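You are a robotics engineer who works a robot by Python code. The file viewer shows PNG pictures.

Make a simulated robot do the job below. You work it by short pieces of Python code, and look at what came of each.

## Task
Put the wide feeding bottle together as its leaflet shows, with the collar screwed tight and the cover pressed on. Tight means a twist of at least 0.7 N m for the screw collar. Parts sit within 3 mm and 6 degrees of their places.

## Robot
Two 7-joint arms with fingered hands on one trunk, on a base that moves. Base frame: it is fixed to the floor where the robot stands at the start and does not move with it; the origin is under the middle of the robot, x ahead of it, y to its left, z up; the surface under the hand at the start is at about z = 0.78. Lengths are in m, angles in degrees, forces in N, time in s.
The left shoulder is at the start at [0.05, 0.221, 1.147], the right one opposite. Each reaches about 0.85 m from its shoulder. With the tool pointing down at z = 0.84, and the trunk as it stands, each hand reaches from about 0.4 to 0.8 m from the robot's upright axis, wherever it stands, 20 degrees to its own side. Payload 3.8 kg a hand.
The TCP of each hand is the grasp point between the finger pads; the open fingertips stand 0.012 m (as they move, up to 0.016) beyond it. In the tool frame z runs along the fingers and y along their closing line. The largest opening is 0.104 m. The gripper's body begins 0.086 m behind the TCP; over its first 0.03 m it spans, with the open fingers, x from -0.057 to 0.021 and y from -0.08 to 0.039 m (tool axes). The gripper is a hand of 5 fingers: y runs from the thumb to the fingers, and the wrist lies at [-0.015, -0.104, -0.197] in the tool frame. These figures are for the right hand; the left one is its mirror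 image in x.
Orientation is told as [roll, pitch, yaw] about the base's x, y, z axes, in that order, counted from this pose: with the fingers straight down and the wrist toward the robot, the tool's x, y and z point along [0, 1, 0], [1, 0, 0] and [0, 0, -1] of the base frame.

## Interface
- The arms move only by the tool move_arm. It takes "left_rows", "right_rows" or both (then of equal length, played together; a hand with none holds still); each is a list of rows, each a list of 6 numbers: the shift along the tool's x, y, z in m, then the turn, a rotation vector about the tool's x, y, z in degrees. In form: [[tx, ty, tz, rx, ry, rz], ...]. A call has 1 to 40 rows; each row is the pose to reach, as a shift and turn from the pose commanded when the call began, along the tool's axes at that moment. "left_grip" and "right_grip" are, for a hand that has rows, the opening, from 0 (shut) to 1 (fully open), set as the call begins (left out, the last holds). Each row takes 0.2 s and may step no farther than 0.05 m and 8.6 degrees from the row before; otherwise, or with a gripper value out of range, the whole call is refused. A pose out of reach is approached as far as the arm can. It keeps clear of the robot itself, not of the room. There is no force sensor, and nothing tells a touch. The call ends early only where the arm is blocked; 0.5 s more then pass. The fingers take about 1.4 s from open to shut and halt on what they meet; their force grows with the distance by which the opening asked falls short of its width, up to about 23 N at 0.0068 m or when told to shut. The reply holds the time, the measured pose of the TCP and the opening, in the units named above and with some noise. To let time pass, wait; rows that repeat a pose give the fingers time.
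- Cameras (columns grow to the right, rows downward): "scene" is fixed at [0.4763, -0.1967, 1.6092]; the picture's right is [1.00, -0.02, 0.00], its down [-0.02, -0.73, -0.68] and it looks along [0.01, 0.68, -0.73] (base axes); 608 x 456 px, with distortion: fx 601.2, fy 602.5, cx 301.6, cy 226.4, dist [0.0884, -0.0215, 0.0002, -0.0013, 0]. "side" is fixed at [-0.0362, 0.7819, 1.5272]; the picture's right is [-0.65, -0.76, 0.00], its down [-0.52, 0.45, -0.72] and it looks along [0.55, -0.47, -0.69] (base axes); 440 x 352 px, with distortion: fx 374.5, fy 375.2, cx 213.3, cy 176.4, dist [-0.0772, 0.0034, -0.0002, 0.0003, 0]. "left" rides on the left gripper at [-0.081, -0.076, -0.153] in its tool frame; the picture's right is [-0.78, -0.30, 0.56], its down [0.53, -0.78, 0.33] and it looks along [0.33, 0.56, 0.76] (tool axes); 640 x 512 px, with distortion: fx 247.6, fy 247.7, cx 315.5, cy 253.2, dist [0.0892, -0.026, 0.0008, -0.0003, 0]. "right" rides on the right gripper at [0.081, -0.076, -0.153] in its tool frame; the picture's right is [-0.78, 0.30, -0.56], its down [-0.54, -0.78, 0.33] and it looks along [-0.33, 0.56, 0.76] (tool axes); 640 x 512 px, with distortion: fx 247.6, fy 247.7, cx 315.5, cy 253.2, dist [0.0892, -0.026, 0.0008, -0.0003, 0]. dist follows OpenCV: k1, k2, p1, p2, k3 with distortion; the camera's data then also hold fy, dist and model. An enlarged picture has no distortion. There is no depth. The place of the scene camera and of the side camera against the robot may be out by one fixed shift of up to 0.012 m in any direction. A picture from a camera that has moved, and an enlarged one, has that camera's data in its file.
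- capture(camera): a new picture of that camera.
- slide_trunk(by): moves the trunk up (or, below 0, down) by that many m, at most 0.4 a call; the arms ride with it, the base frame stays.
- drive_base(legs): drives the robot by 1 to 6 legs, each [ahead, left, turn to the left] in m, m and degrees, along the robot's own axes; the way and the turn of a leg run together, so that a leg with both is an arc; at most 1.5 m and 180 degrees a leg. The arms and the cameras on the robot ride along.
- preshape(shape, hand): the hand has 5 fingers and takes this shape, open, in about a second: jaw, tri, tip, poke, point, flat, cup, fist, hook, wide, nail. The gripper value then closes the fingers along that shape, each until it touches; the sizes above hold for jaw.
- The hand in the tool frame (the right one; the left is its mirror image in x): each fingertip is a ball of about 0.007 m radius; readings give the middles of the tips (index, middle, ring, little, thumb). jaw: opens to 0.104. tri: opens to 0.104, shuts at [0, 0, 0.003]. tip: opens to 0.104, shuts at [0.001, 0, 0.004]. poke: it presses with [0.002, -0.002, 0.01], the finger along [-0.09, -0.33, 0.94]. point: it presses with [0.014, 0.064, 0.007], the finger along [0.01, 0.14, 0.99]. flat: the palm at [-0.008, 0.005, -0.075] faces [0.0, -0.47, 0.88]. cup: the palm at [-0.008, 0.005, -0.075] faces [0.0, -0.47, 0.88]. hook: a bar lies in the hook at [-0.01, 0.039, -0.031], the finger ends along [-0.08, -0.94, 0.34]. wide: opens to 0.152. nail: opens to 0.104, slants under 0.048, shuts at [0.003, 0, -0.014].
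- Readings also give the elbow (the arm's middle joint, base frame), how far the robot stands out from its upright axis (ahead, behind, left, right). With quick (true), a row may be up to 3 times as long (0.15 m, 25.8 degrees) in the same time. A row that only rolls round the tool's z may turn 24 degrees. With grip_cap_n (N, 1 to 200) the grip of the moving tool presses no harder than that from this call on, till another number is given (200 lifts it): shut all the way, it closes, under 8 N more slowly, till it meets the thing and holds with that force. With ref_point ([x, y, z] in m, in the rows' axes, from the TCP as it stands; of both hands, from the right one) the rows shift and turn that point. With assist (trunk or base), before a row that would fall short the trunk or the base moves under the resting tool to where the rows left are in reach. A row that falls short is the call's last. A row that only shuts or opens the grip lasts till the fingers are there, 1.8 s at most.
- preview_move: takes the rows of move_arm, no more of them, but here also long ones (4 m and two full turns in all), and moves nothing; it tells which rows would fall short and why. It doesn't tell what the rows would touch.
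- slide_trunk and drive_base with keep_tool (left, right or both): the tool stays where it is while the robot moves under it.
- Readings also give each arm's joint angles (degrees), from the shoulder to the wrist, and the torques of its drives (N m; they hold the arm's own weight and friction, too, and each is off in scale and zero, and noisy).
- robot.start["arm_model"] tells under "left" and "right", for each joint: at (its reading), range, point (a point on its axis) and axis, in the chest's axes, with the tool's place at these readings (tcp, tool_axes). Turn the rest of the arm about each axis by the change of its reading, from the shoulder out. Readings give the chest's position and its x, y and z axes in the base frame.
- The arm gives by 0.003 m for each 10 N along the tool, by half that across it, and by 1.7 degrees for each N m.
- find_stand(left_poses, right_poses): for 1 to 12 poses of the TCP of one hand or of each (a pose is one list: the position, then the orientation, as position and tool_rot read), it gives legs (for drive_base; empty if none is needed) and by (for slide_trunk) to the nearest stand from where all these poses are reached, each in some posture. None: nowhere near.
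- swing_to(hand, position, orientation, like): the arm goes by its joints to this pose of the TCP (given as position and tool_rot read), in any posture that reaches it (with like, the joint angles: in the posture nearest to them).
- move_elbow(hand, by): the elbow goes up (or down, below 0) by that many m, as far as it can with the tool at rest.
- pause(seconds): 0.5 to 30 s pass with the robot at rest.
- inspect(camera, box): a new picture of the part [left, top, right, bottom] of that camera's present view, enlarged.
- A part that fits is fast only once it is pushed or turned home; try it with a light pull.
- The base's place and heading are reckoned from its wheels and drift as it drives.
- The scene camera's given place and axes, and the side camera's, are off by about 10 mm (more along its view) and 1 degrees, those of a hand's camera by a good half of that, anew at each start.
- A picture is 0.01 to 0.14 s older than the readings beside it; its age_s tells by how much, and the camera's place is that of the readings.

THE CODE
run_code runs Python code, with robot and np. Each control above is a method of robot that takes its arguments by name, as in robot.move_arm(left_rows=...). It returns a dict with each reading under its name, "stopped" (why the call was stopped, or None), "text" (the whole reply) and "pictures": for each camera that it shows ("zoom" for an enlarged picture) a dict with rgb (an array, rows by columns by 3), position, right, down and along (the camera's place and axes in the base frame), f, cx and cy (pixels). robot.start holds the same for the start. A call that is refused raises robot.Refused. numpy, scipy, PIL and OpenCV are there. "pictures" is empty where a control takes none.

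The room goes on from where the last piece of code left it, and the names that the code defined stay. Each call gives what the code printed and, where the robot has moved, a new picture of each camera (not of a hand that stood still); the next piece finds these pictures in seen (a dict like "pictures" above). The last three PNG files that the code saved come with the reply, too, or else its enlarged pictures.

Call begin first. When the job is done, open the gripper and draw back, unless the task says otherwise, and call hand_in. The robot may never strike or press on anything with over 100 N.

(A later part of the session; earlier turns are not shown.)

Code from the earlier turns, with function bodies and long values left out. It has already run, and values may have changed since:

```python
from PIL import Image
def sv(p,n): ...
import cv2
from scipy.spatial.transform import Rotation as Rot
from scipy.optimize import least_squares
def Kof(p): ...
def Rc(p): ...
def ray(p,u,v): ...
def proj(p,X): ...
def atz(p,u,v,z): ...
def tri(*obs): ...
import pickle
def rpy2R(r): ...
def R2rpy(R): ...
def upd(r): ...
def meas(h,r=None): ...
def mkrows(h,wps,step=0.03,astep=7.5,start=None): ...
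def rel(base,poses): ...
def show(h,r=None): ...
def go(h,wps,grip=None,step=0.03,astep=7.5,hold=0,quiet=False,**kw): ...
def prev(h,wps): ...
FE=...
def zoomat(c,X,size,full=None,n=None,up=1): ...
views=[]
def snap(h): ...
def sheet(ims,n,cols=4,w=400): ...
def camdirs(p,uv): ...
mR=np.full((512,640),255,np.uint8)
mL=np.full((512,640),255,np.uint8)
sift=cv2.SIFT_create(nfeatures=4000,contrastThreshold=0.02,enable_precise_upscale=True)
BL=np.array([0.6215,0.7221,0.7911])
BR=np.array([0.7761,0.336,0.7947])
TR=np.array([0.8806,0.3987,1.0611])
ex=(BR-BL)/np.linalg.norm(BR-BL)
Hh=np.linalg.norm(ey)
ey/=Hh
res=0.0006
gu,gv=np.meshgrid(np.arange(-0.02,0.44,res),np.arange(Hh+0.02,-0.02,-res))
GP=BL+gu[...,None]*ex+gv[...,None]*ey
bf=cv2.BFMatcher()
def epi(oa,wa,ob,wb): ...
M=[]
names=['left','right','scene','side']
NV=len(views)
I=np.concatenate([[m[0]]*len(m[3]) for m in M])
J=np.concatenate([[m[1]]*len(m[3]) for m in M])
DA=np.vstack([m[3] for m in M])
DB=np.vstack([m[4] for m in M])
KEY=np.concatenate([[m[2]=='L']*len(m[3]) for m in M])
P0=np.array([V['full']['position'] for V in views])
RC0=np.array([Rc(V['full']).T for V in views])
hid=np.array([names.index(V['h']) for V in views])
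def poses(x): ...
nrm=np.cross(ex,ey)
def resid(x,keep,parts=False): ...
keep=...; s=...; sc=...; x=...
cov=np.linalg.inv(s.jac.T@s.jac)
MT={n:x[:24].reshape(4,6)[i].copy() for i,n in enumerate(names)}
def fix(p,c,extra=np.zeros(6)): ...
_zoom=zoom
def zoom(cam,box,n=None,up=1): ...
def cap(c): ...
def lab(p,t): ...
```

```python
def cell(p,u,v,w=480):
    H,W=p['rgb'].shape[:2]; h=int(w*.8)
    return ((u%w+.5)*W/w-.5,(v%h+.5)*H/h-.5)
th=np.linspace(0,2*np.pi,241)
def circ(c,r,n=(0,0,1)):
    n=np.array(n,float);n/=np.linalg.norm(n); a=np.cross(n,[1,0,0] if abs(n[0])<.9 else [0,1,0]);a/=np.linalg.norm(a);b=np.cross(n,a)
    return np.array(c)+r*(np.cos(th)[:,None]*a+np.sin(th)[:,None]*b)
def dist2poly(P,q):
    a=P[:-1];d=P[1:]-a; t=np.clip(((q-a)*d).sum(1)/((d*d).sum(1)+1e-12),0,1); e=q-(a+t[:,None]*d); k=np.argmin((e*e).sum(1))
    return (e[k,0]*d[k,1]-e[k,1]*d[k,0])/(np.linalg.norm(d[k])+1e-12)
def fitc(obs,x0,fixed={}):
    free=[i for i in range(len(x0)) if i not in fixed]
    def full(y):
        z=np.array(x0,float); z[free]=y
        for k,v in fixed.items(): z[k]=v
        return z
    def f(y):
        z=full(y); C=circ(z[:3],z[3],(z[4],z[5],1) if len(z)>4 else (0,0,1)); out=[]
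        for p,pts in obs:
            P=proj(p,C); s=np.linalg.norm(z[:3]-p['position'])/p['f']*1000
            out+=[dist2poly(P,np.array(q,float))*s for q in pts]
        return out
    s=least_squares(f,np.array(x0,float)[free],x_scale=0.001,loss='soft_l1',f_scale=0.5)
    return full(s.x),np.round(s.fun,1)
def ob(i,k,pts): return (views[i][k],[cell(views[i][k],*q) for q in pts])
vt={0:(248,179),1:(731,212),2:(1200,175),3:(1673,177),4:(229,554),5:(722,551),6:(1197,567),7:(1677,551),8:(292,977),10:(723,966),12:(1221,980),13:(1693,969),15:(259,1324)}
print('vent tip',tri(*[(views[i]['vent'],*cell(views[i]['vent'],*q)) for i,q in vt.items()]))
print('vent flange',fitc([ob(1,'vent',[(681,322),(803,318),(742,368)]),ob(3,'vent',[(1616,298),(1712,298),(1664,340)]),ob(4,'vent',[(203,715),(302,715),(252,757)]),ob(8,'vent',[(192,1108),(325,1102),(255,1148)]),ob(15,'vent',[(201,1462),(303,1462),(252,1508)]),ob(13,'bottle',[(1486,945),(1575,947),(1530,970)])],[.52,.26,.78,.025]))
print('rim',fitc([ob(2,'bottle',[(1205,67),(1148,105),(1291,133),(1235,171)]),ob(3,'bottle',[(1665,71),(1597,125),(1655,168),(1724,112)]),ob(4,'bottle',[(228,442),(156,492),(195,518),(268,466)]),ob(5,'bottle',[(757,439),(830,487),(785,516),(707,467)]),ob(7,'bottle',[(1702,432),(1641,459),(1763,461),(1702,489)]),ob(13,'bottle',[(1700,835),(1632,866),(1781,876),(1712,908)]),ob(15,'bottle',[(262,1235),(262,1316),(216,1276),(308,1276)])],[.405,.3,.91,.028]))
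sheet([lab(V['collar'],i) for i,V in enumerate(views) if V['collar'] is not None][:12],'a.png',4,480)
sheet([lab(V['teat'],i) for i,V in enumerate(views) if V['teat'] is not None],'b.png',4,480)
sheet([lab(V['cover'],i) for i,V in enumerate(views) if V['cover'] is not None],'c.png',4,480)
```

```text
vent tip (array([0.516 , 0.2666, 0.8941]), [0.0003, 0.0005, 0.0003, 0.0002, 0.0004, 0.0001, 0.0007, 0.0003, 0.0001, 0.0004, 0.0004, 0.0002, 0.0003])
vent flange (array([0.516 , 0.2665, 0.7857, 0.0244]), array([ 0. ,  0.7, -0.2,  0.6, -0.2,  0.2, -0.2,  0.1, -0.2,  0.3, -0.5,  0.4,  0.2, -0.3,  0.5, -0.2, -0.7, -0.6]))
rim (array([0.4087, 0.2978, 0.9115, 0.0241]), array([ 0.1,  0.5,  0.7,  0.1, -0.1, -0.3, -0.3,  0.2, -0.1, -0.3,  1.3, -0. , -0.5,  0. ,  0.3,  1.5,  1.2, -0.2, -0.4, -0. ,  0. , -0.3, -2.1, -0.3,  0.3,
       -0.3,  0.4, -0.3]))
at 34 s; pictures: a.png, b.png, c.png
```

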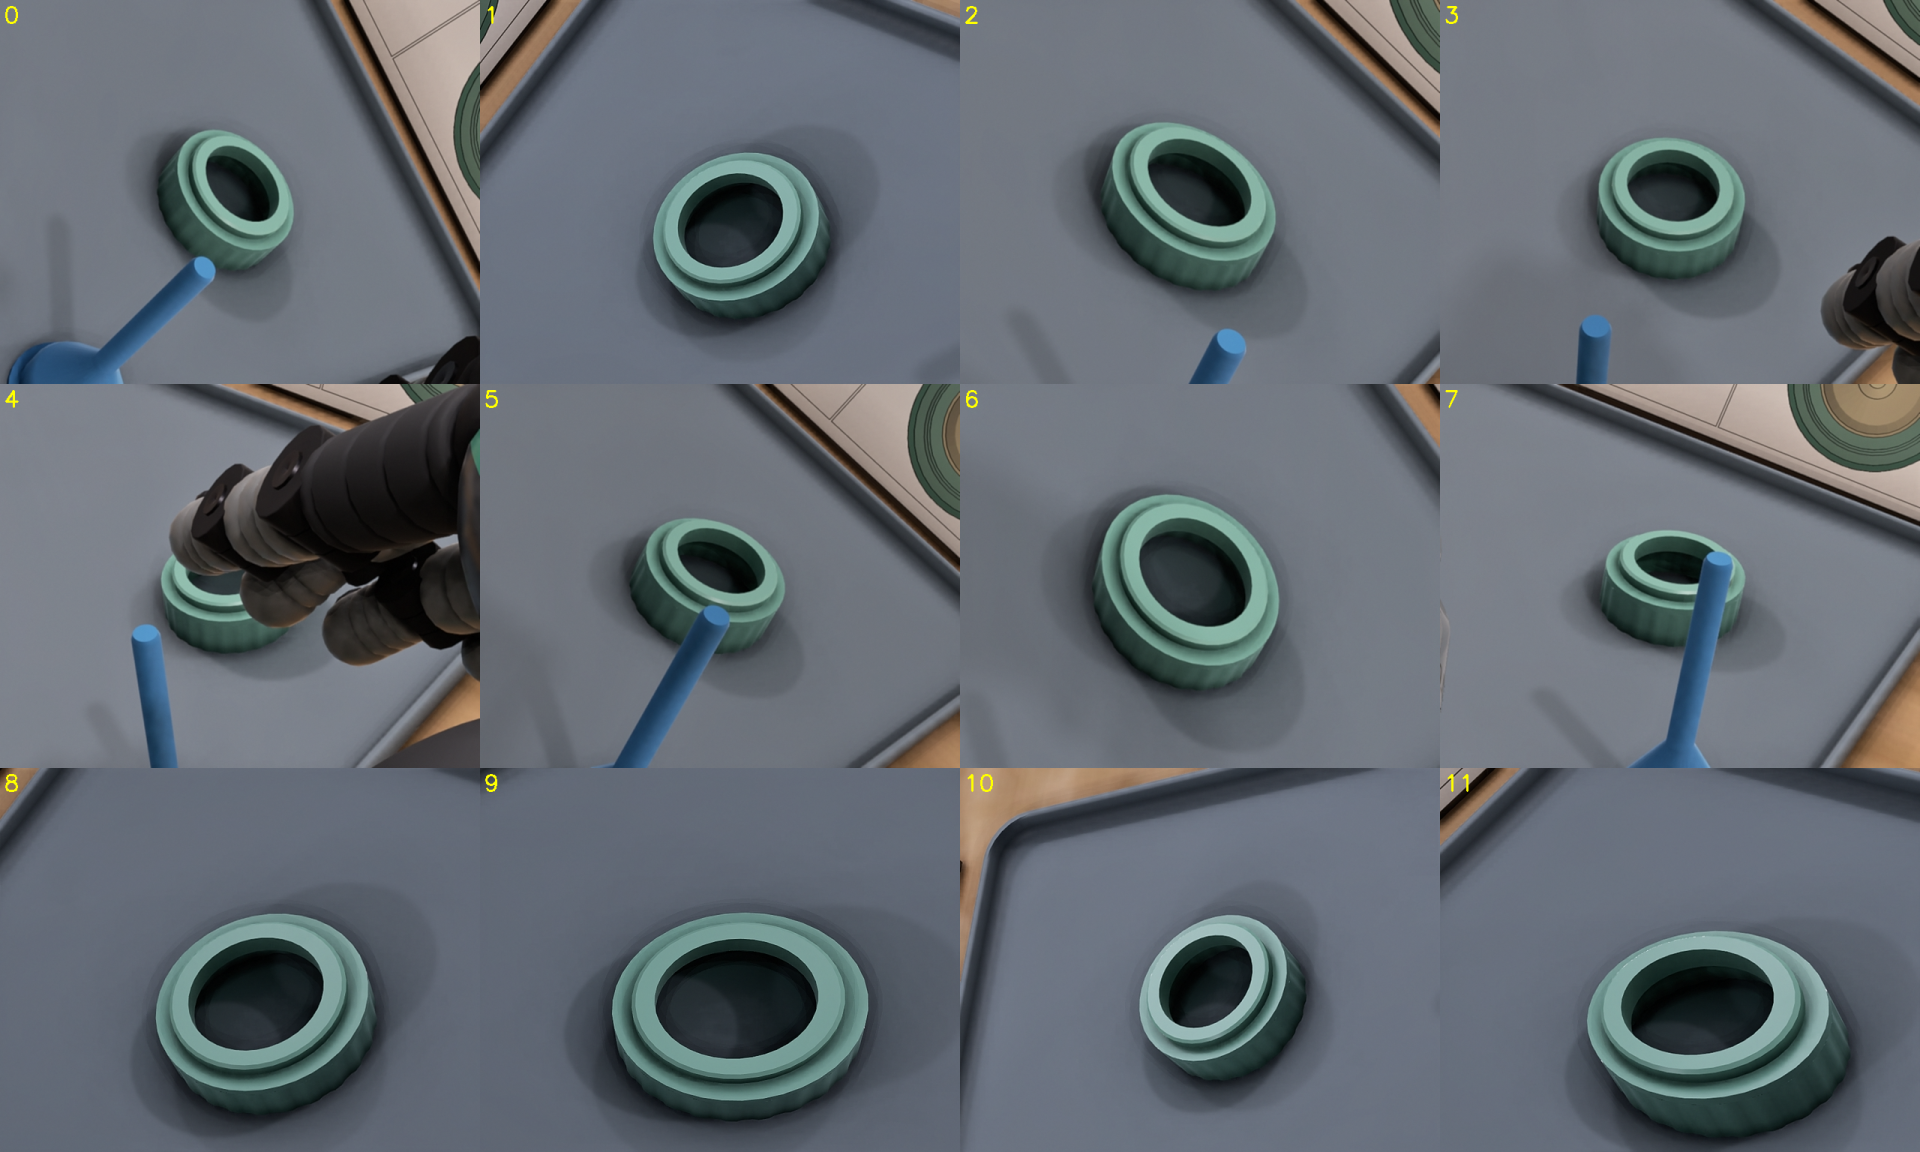

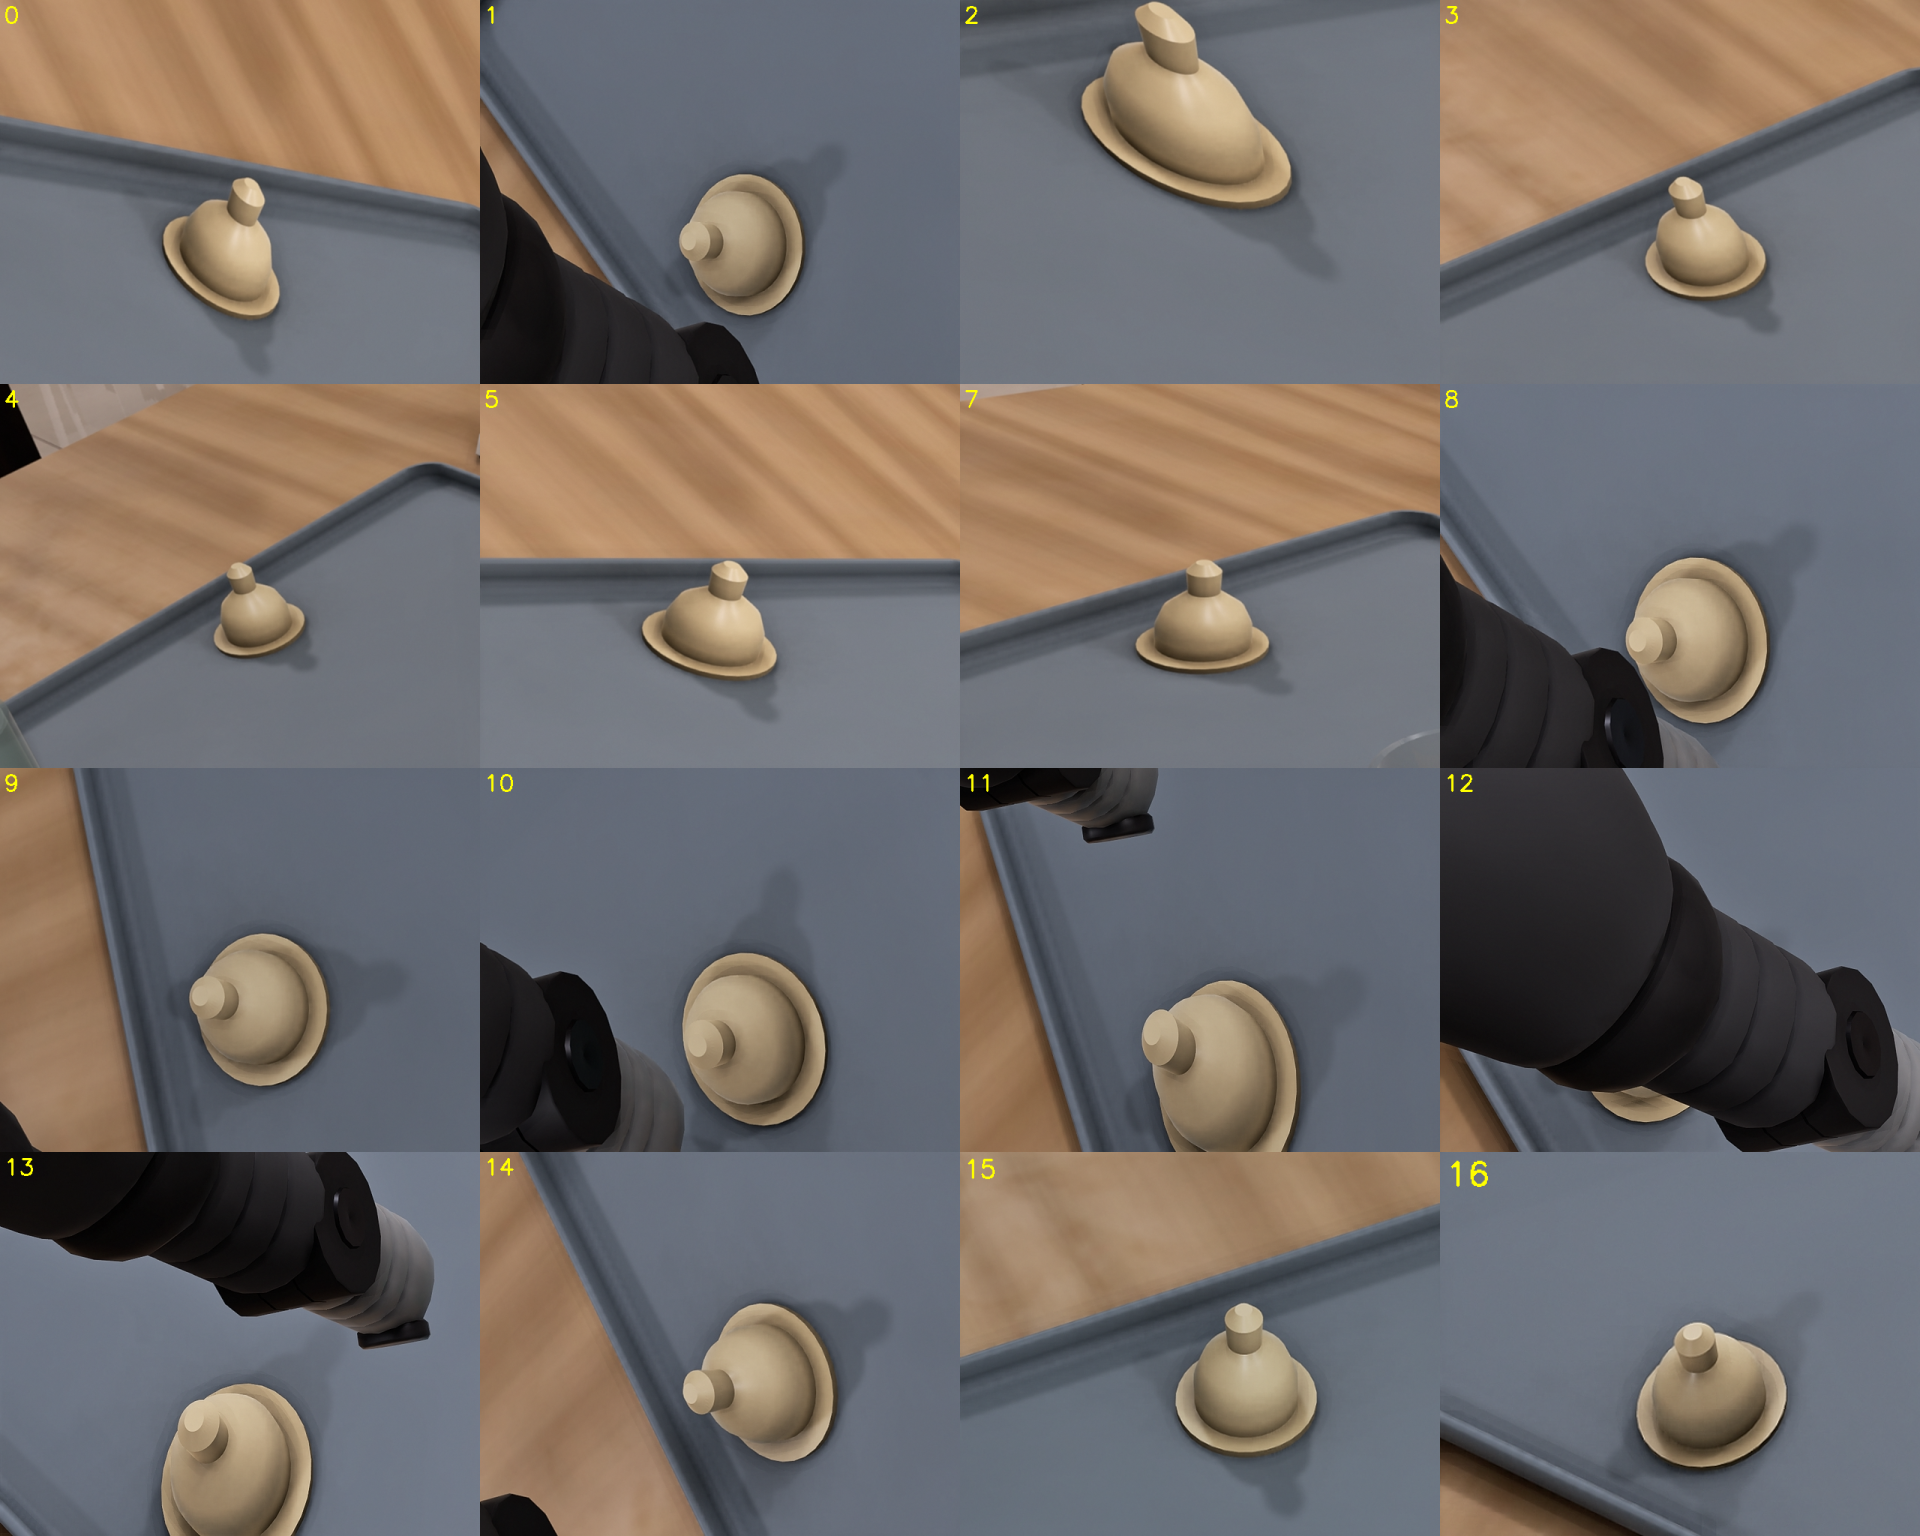

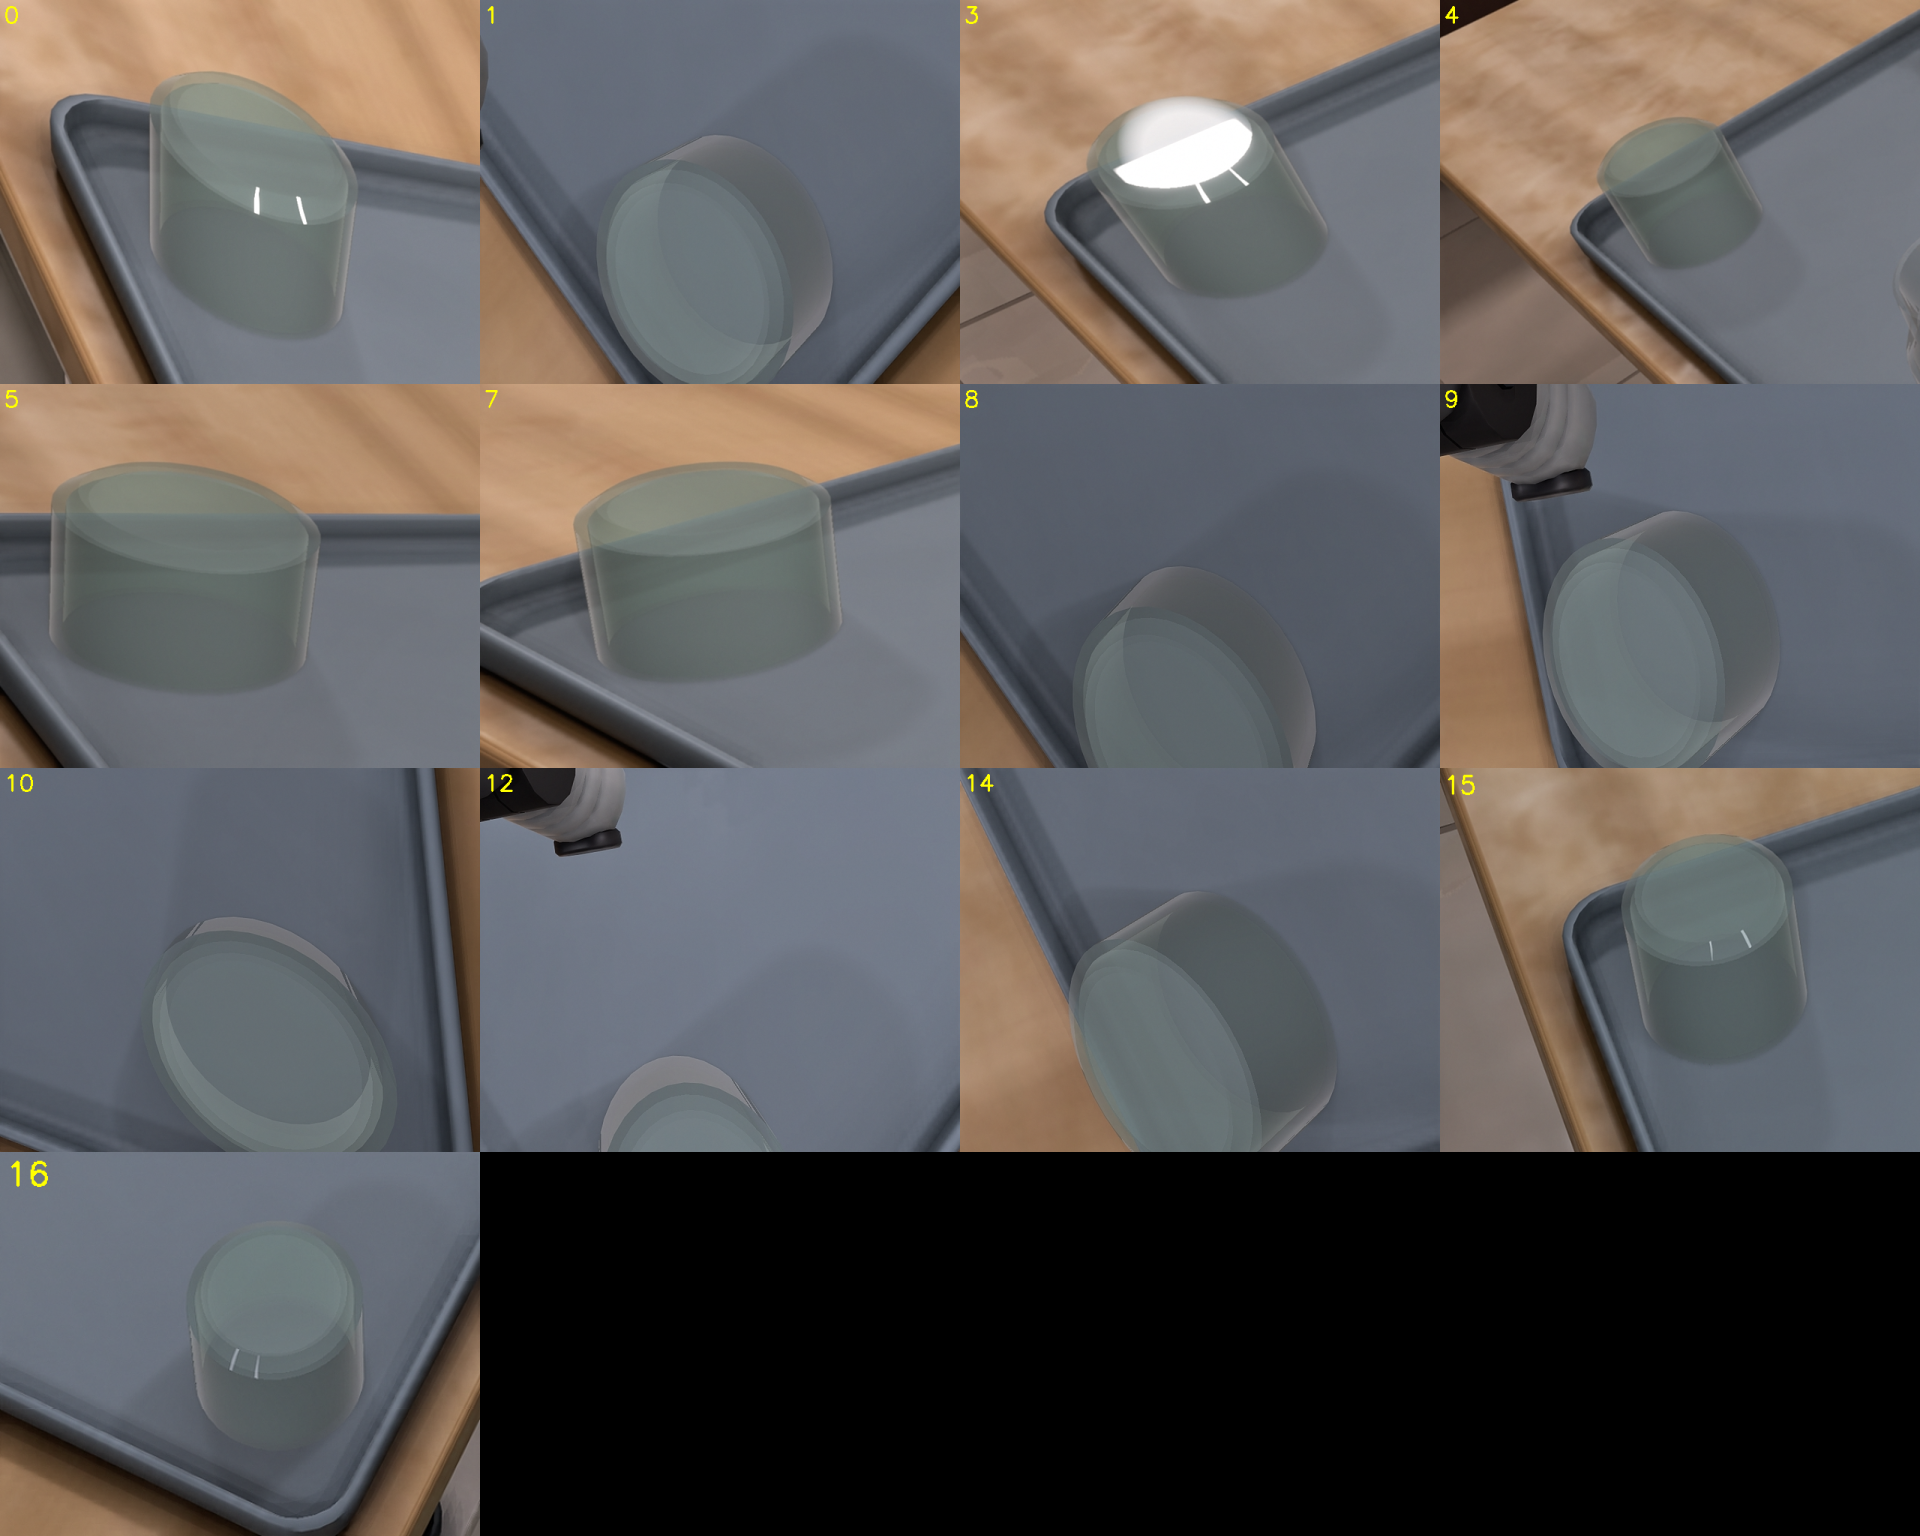

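```python
print('collar hole',fitc([ob(1,'collar',[(737,173),(678,227),(783,212),(722,267)]),ob(3,'collar',[(1672,149),(1627,184),(1719,187),(1675,221)]),ob(9,'collar',[(740,938),(655,1003),(818,997),(735,1058)]),ob(8,'collar',[(265,938),(188,1003),(323,985),(245,1050)]),ob(5,'collar',[(707,528),(678,550),(764,572),(735,593)])],[.6,.37,.81,.018]))
print('collar step',fitc([ob(1,'collar',[(748,152),(653,237),(818,213),(722,300)]),ob(3,'collar',[(1598,187),(1745,194),(1675,250)]),ob(9,'collar',[(742,912),(612,1012),(868,1003),(737,1100)]),ob(8,'collar',[(277,913),(156,1015),(245,1091)])],[.6,.37,.81,.028]))
print('collar bot',fitc([ob(1,'collar',[(740,319),(830,235)]),ob(3,'collar',[(1673,278)]),ob(9,'collar',[(737,1120)]),ob(8,'collar',[(262,1115)]),ob(7,'collar',[(1675,646)]),ob(11,'collar',[(1725,1138),(1850,1050)]),ob(10,'collar',[(1215,1081),(1305,990)])],[.6,.37,.785,.028]))
tt={1:(689,242),8:(1636,639),9:(200,996),10:(697,1047),11:(1153,1032),13:(196,1422),14:(692,1392),15:(1243,1308),16:(1692,1332),7:(1204,562),4:(237,565)}
print('teat tip',tri(*[(views[i]['teat'],*cell(views[i]['teat'],*q)) for i,q in tt.items()]))
print('teat flange',fitc([ob(1,'teat',[(745,174),(802,245),(747,315)]),ob(9,'teat',[(262,933),(327,1008),(263,1085)]),ob(10,'teat',[(745,953),(825,1050),(765,1125)]),ob(7,'teat',[(1136,646),(1269,642),(1205,668)]),ob(15,'teat',[(1176,1398),(1316,1396),(1246,1450)])],[.44,.6,.787,.023]))
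print('cover bot',fitc([ob(1,'cover',[(718,135),(832,275),(765,344),(658,205)]),ob(9,'cover',[(1678,511),(1781,650),(1722,721)]),ob(7,'cover',[(680,682),(843,620),(598,657)]),ob(15,'cover',[(1718,1063),(1806,997)]),ob(16,'cover',[(278,1449),(363,1378)]),ob(5,'cover',[(210,693),(50,635),(306,660)])],[.29,.54,.785,.028]))
print('cover shoulder',fitc([ob(1,'cover',[(597,245),(675,158),(793,315)]),ob(9,'cover',[(1543,635),(1620,537),(1725,690)]),ob(10,'cover',[(143,1005),(225,930),(397,1095)]),ob(7,'cover',[(574,522),(830,500)]),ob(16,'cover',[(187,1305),(268,1379),(362,1305)]),ob(15,'cover',[(1700,964),(1622,908)])],[.29,.54,.84,.028]))
```

```text
collar hole (array([0.598 , 0.3732, 0.8079, 0.0189]), array([ 0.2, -0. , -0. , -0.2, -0.2,  0.2,  0. , -0. , -0.3,  0.1, -0.1,  0. ,  0.5, -0. , -0.2, -0.3,  0.1,  0.7, -0.1,  0.1]))
collar step (array([0.598 , 0.3733, 0.8029, 0.03  ]), array([ 0.2, -0. ,  0.2, -0.1, -0. , -0.5,  0.2, -0.1,  0.1, -0.2,  0.1,  0.1,  0.3, -0.4]))
collar bot (array([0.5985, 0.3738, 0.784 , 0.0305]), array([-0. , -0. ,  0.1,  0.3, -0.2,  0. , -0.2, -0.1,  0.1,  0.1]))
teat tip (array([0.4459, 0.6176, 0.8255]), [0.0006, 0.0004, 0.0002, 0.0007, 0.0002, 0.0011, 0.0008, 0.0004, 0.0003, 0.0006, 0.0006])
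teat flange (array([0.446 , 0.6176, 0.7867, 0.0246]), array([ 0.4, -0.2, -0.2,  0.3, -0.4, -0.1,  0.5, -0.5, -0.2,  0.9, -0.7,  0.2,  0.7, -0.2,  0.2]))
cover bot (array([0.2965, 0.5488, 0.7837, 0.0275]), array([ 0.7, -0.1,  2.4,  2.5,  0.5, -0.2,  2.8,  0.4, -1.3, -0.4,  0.4, -0.1, -0.9, -0.1,  0.8, -0.6, -1. ]))
cover shoulder (array([0.2961, 0.5494, 0.8287, 0.0278]), array([ 0. , -0.2, -0.2, -0.4,  0. ,  0. ,  1. ,  0.5, -1.3,  0.9, -1. ,  0.1, -0.2, -0. ,  0.3,  0.3]))
at 34 s; pictures: none, as the robot has not moved
```

```python
Z0=0.784
POS={'vent':np.array([0.516,0.2665,Z0]),'bottle':np.array([0.4087,0.2978,Z0]),'collar':np.array([0.598,0.3733,Z0]),'teat':np.array([0.446,0.6176,Z0]),'cover':np.array([0.2963,0.5492,Z0])}
def profile(p,c,zr=(-0.015,0.14),w=0.045,res=0.0002,rings=()):
    d=np.array(c)-p['position']; d[2]=0; d/=np.linalg.norm(d); a=np.array([d[1],-d[0],0])
    gu,gv=np.meshgrid(np.arange(-w,w,res),np.arange(zr[1],zr[0],-res))
    X=np.array(c)+gu[...,None]*a+gv[...,None]*np.array([0,0,1])
    uv=proj(p,X.reshape(-1,3)).reshape(*gu.shape,2).astype(np.float32)
    im=cv2.remap(p['rgb'],uv[...,0],uv[...,1],cv2.INTER_CUBIC); ov=im.copy()
    for k in range(int(np.ceil(zr[0]*100)),int(zr[1]*100)+1):
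        y=int(round((zr[1]-k/100)/res)); cv2.line(ov,(0,y),(im.shape[1],y),(255,255,0),1); cv2.putText(im,str(k*10),(2,y-2),0,0.45,(255,255,0),1);cv2.putText(ov,str(k*10),(2,y-2),0,0.45,(255,255,0),1)
    for k in range(-int(w*100),int(w*100)+1):
        xx=int(round((w+k/100)/res)); cv2.line(ov,(xx,0),(xx,im.shape[0]),(255,0,0) if k==0 else (255,255,0),1)
    return cv2.addWeighted(im,0.7,ov,0.3,0)
Image.fromarray(np.hstack([profile(views[7]['bottle'],POS['bottle']),profile(views[13]['bottle'],POS['bottle']),profile(views[13]['bottle'],POS['vent']),profile(views[7]['vent'],POS['vent'])])).save('a.png')
Image.fromarray(np.hstack([profile(views[7][k],POS[k],(-0.02,0.07),0.04,0.00015) for k in('teat','collar','cover')])).save('b.png')
```

```text
at 34 s; pictures: a.png, b.png
```

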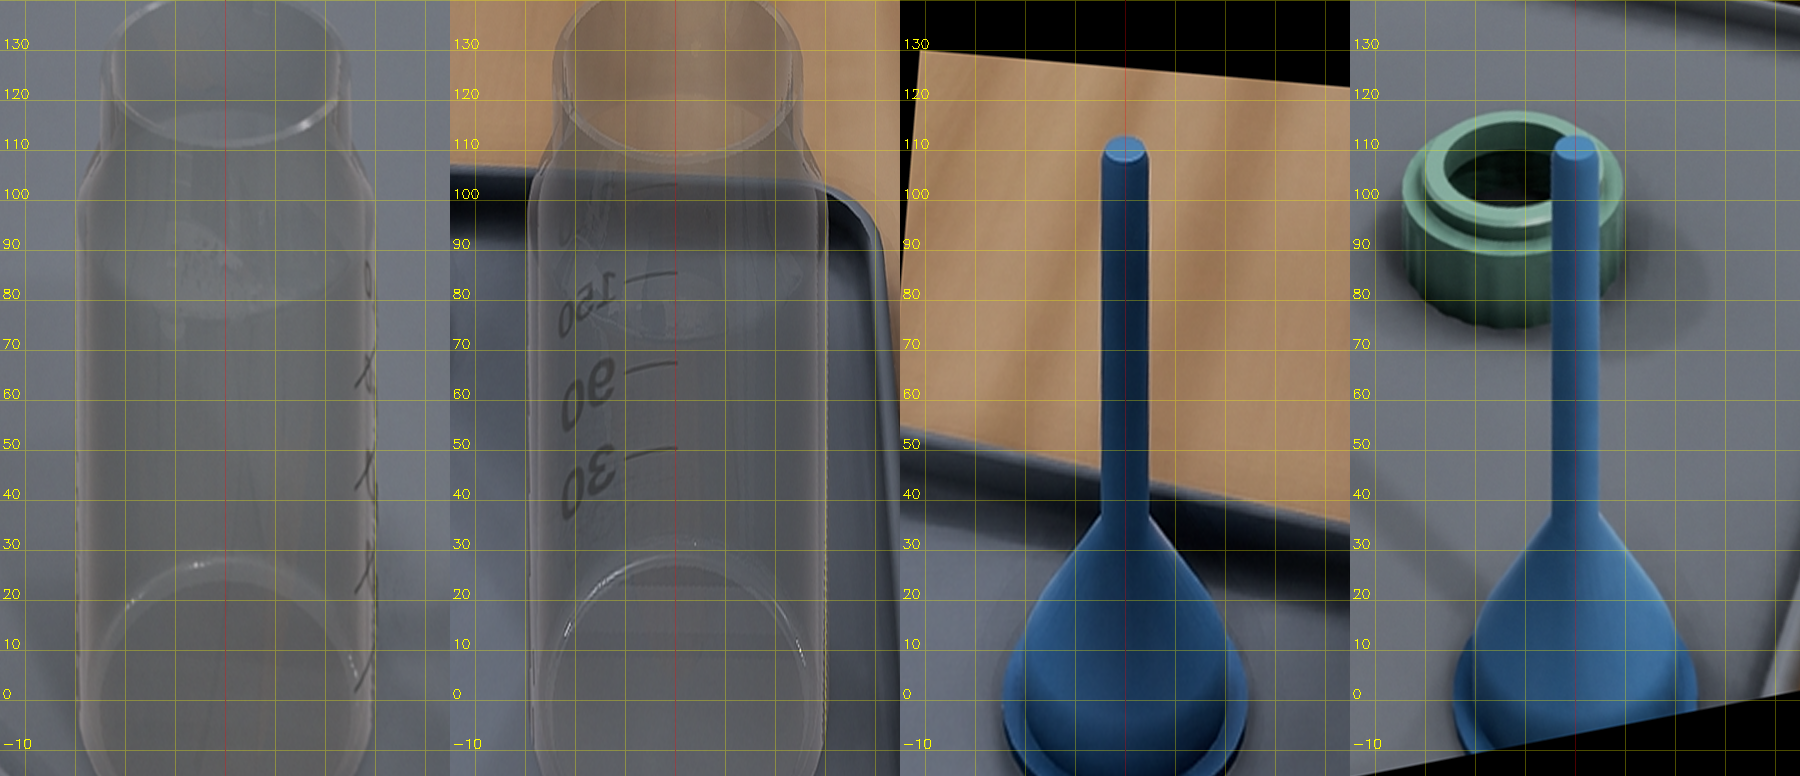

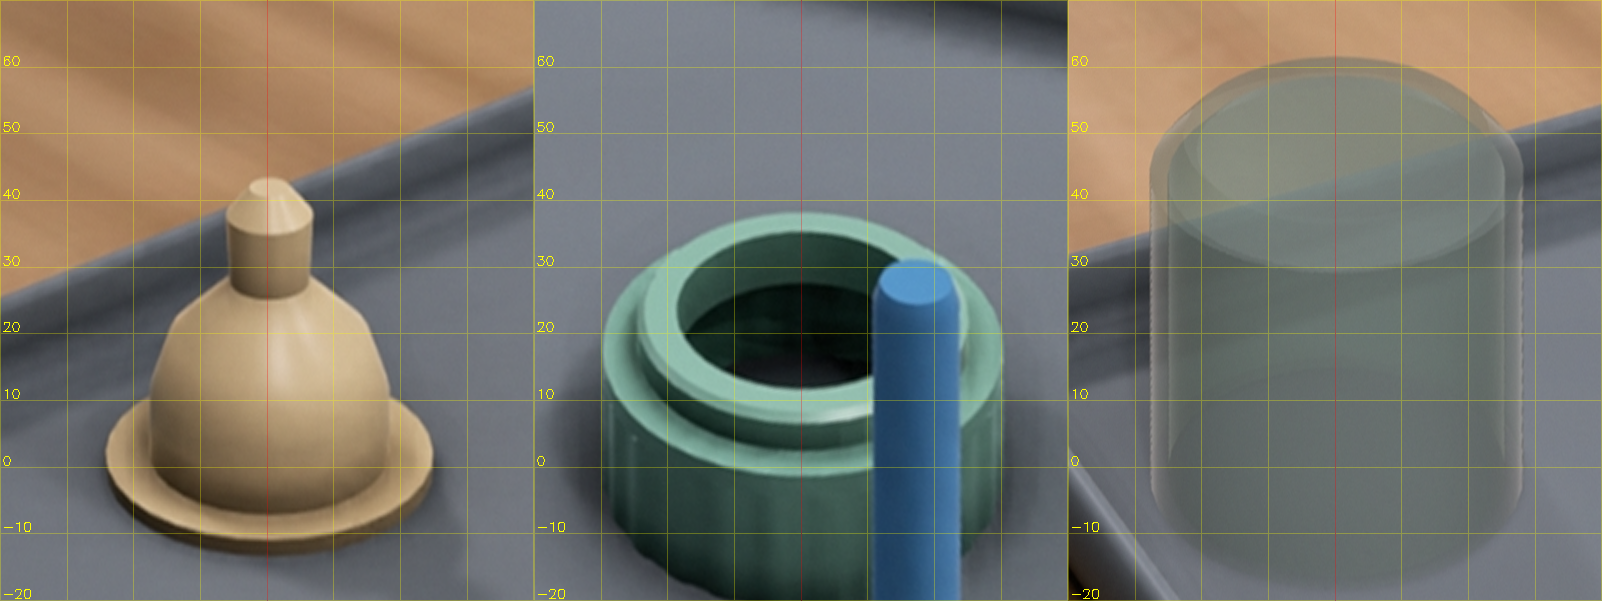

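```python
def grip(h,g,cap_n=None,quiet=False):
    a={h+'_rows':[[0]*6],h+'_grip':float(g)}
    if cap_n: a['grip_cap_n']=cap_n
    r=upd(robot.move_arm(**a))
    if not quiet: print(h,'g',g,'open',r[h+'_opening'],np.round(np.array(r[h+'_fingertips'])*1000,1).tolist(),r['stopped'])
    return r
for sh in ('tri','tip','jaw'):
    r=upd(robot.preshape(shape=sh,hand='right')); print(sh)
    for g in (1,0.6,0.47,0.3,0.1,0): grip('right',g)
r=upd(robot.preshape(shape='tri',hand='right'));grip('right',0.1)
print(prev('right',([0.45,0.15,1.08],rpy2R([90,0,0]))))
print(prev('left',([0.45,0.40,1.08],rpy2R([-90,0,0]))))
```

```text
tri
right g 1 open 0.1022 [[7.9, 58.0, 2.7], [-9.5, 59.3, 3.5], [-24.2, -6.4, -54.4], [-35.8, -8.0, -59.9], [0.1, -59.8, 2.1]] None
right g 0.6 open 0.0622 [[8.8, 38.1, 2.9], [-8.7, 39.0, 4.2], [-24.2, -6.4, -54.4], [-35.3, -8.1, -61.4], [-1.7, -38.4, 2.2]] None
right g 0.47 open 0.0485 [[8.3, 31.0, 3.9], [-8.9, 32.4, 3.5], [-24.2, -6.4, -54.4], [-36.4, -8.0, -61.3], [0.5, -31.7, 3.2]] None
right g 0.3 open 0.0292 [[8.1, 19.7, 3.4], [-8.8, 20.1, 3.2], [-25.6, -7.3, -56.1], [-36.5, -8.0, -62.3], [0.9, -17.7, 1.9]] None
right g 0.1 open 0.0114 [[8.0, 6.7, 2.1], [-9.1, 8.3, 0.6], [-24.7, -7.1, -56.1], [-35.9, -7.8, -64.1], [0.8, -3.9, 0.9]] None
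right g 0 open 0.0 [[8.1, 3.9, 3.7], [-8.8, 3.2, 2.7], [-24.7, -7.1, -56.1], [-35.9, -7.8, -64.1], [1.1, -2.2, 2.1]] None
tip
right g 1 open 0.104 [[-0.1, 56.9, 1.6], [-9.5, -4.1, -46.7], [-24.9, -7.1, -54.5], [-36.3, -8.1, -61.9], [0.0, -60.2, 0.8]] None
right g 0.6 open 0.0629 [[-0.5, 37.3, 3.4], [-9.0, -3.4, -46.8], [-24.9, -7.1, -54.5], [-36.3, -8.1, -61.9], [0.3, -38.7, 4.0]] None
right g 0.47 open 0.0473 [[0.1, 31.2, 4.3], [-9.0, -4.2, -47.4], [-24.9, -7.1, -54.5], [-36.3, -8.1, -61.9], [0.2, -32.0, 3.0]] None
right g 0.3 open 0.0303 [[-0.1, 20.6, 3.5], [-9.0, -4.2, -47.4], [-25.0, -7.0, -55.9], [-36.8, -7.7, -62.4], [-0.3, -21.2, 2.7]] None
right g 0.1 open 0.0125 [[1.5, 5.8, 2.1], [-8.8, -5.0, -48.8], [-25.2, -7.4, -56.6], [-36.3, -8.9, -62.9], [1.5, -8.5, 0.4]] None
right g 0 open 0.0 [[2.5, 3.1, 4.6], [-8.8, -5.0, -48.8], [-25.2, -7.4, -56.6], [-35.6, -6.8, -64.6], [-0.8, -5.3, 2.5]] None
jaw
right g 1 open 0.1026 [[5.7, 56.6, 2.6], [-11.3, 59.1, 4.3], [-27.1, 58.6, -0.1], [-42.0, 54.0, -17.3], [0.2, -59.3, 1.9]] None
right g 0.6 open 0.0614 [[5.8, 38.3, 3.9], [-11.1, 36.9, 3.9], [-26.8, 39.1, 0.4], [-42.6, 40.3, -11.7], [0.4, -37.9, 3.0]] None
right g 0.47 open 0.046 [[6.3, 30.5, 4.4], [-11.0, 31.2, 4.3], [-28.0, 32.5, -0.2], [-42.3, 33.9, -12.1], [0.7, -27.9, 3.1]] None
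right g 0.3 open 0.0293 [[6.1, 21.9, 3.5], [-10.7, 22.5, 4.0], [-27.6, 23.0, 0.2], [-43.1, 25.3, -11.8], [0.6, -22.0, 2.6]] None
right g 0.1 open 0.0113 [[5.8, 11.0, 4.4], [-10.3, 12.2, 4.0], [-27.9, 12.6, 1.7], [-44.0, 14.5, -12.7], [0.3, -12.1, 3.2]] None
right g 0 open 0.0 [[6.2, 3.0, 3.9], [-11.6, 2.9, 2.5], [-28.0, 3.6, 0.4], [-42.6, 6.2, -11.6], [-1.4, -4.9, 3.9]] None
right g 0.1 open 0.0098 [[7.5, 11.8, 3.3], [-8.3, 11.7, 4.2], [-25.2, -6.3, -55.3], [-35.8, -8.1, -61.9], [0.5, -12.8, 3.4]] None
every row is in reach
right fingertips at the last pose, as now bent (base frame): [[0.462, 0.153, 1.089], [0.462, 0.153, 1.072], [0.443, 0.094, 1.056], [0.442, 0.087, 1.045], [0.437, 0.152, 1.081]]
every row is in reach
left fingertips at the last pose, as now bent (base frame): [[0.507, 0.396, 1.086], [0.508, 0.395, 1.069], [0.509, 0.399, 1.052], [0.507, 0.418, 1.037], [0.39, 0.397, 1.08]]
at 60 s; pictures: scene, right, side
```

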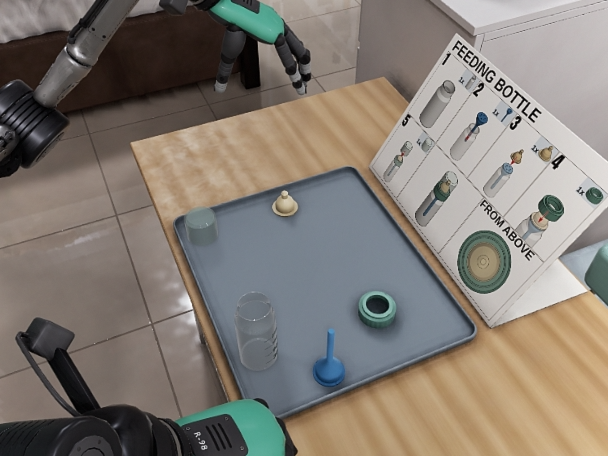

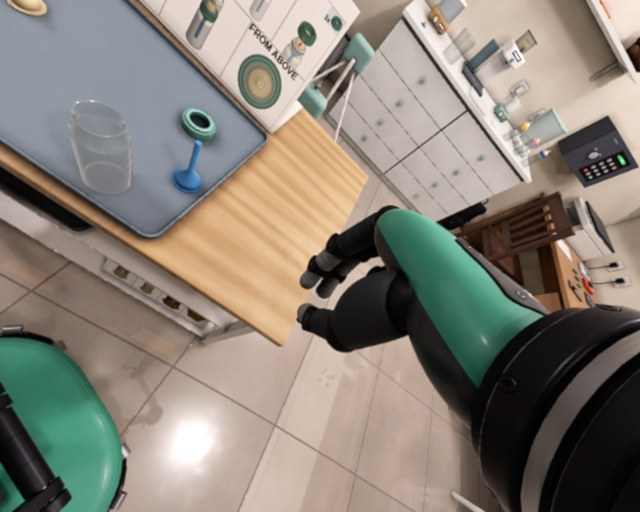

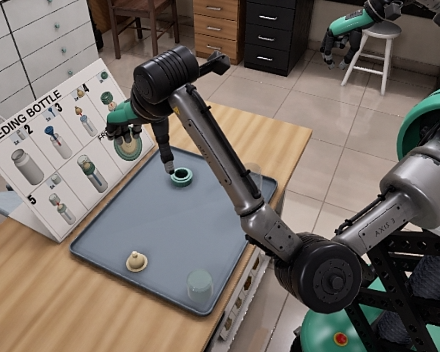

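```python
r=upd(robot.preshape(shape='tri',hand='left'));grip('left',0.47)
r=go('right',([0.47,0.20,1.05],rpy2R([90,0,0])));print(r['right_elbow'])
r=go('left',([0.47,0.36,1.05],rpy2R([-90,0,0])));print(r['left_elbow'])
zoomat('left',meas('right')[0]-[0,0.02,0],0.12,n='a.png',up=1.3)
zoomat('right',meas('left')[0]+[0,0.02,0],0.14,n='b.png',up=1.3)
zoomat('scene',[0.47,0.28,1.05],0.26,n='c.png',up=1.5);
```

```text
left g 0.47 open 0.0489 [[-7.8, 30.7, 3.7], [8.8, 31.3, 3.1], [24.5, -6.5, -54.0], [36.5, -8.3, -62.1], [0.5, -32.9, 2.3]] None
right pos [0.4704 0.2005 1.0508] rpy [89.9, -0.3, 0.2] open 0.0102 err mm [0.4 0.5 0.8] deg [-0.1 -0.3  0.2] q [36.7, 11.4, -50.6, 110.1, -164.1, 28.3, -75.1] stopped None
[0.2042, -0.2562, 0.9089]
left pos [0.4699 0.3592 1.0487] rpy [-89.9, 0.1, -0.2] open 0.049 err mm [-0.1 -0.8 -1.3] deg [ 0.1  0.1 -0.2] q [19.6, 27.2, 37.0, 91.4, 104.6, -89.3, 27.2] stopped None
[0.1262, 0.3707, 0.9092]
at 68 s; pictures: scene, right, left, side, a.png, b.png, c.png
```

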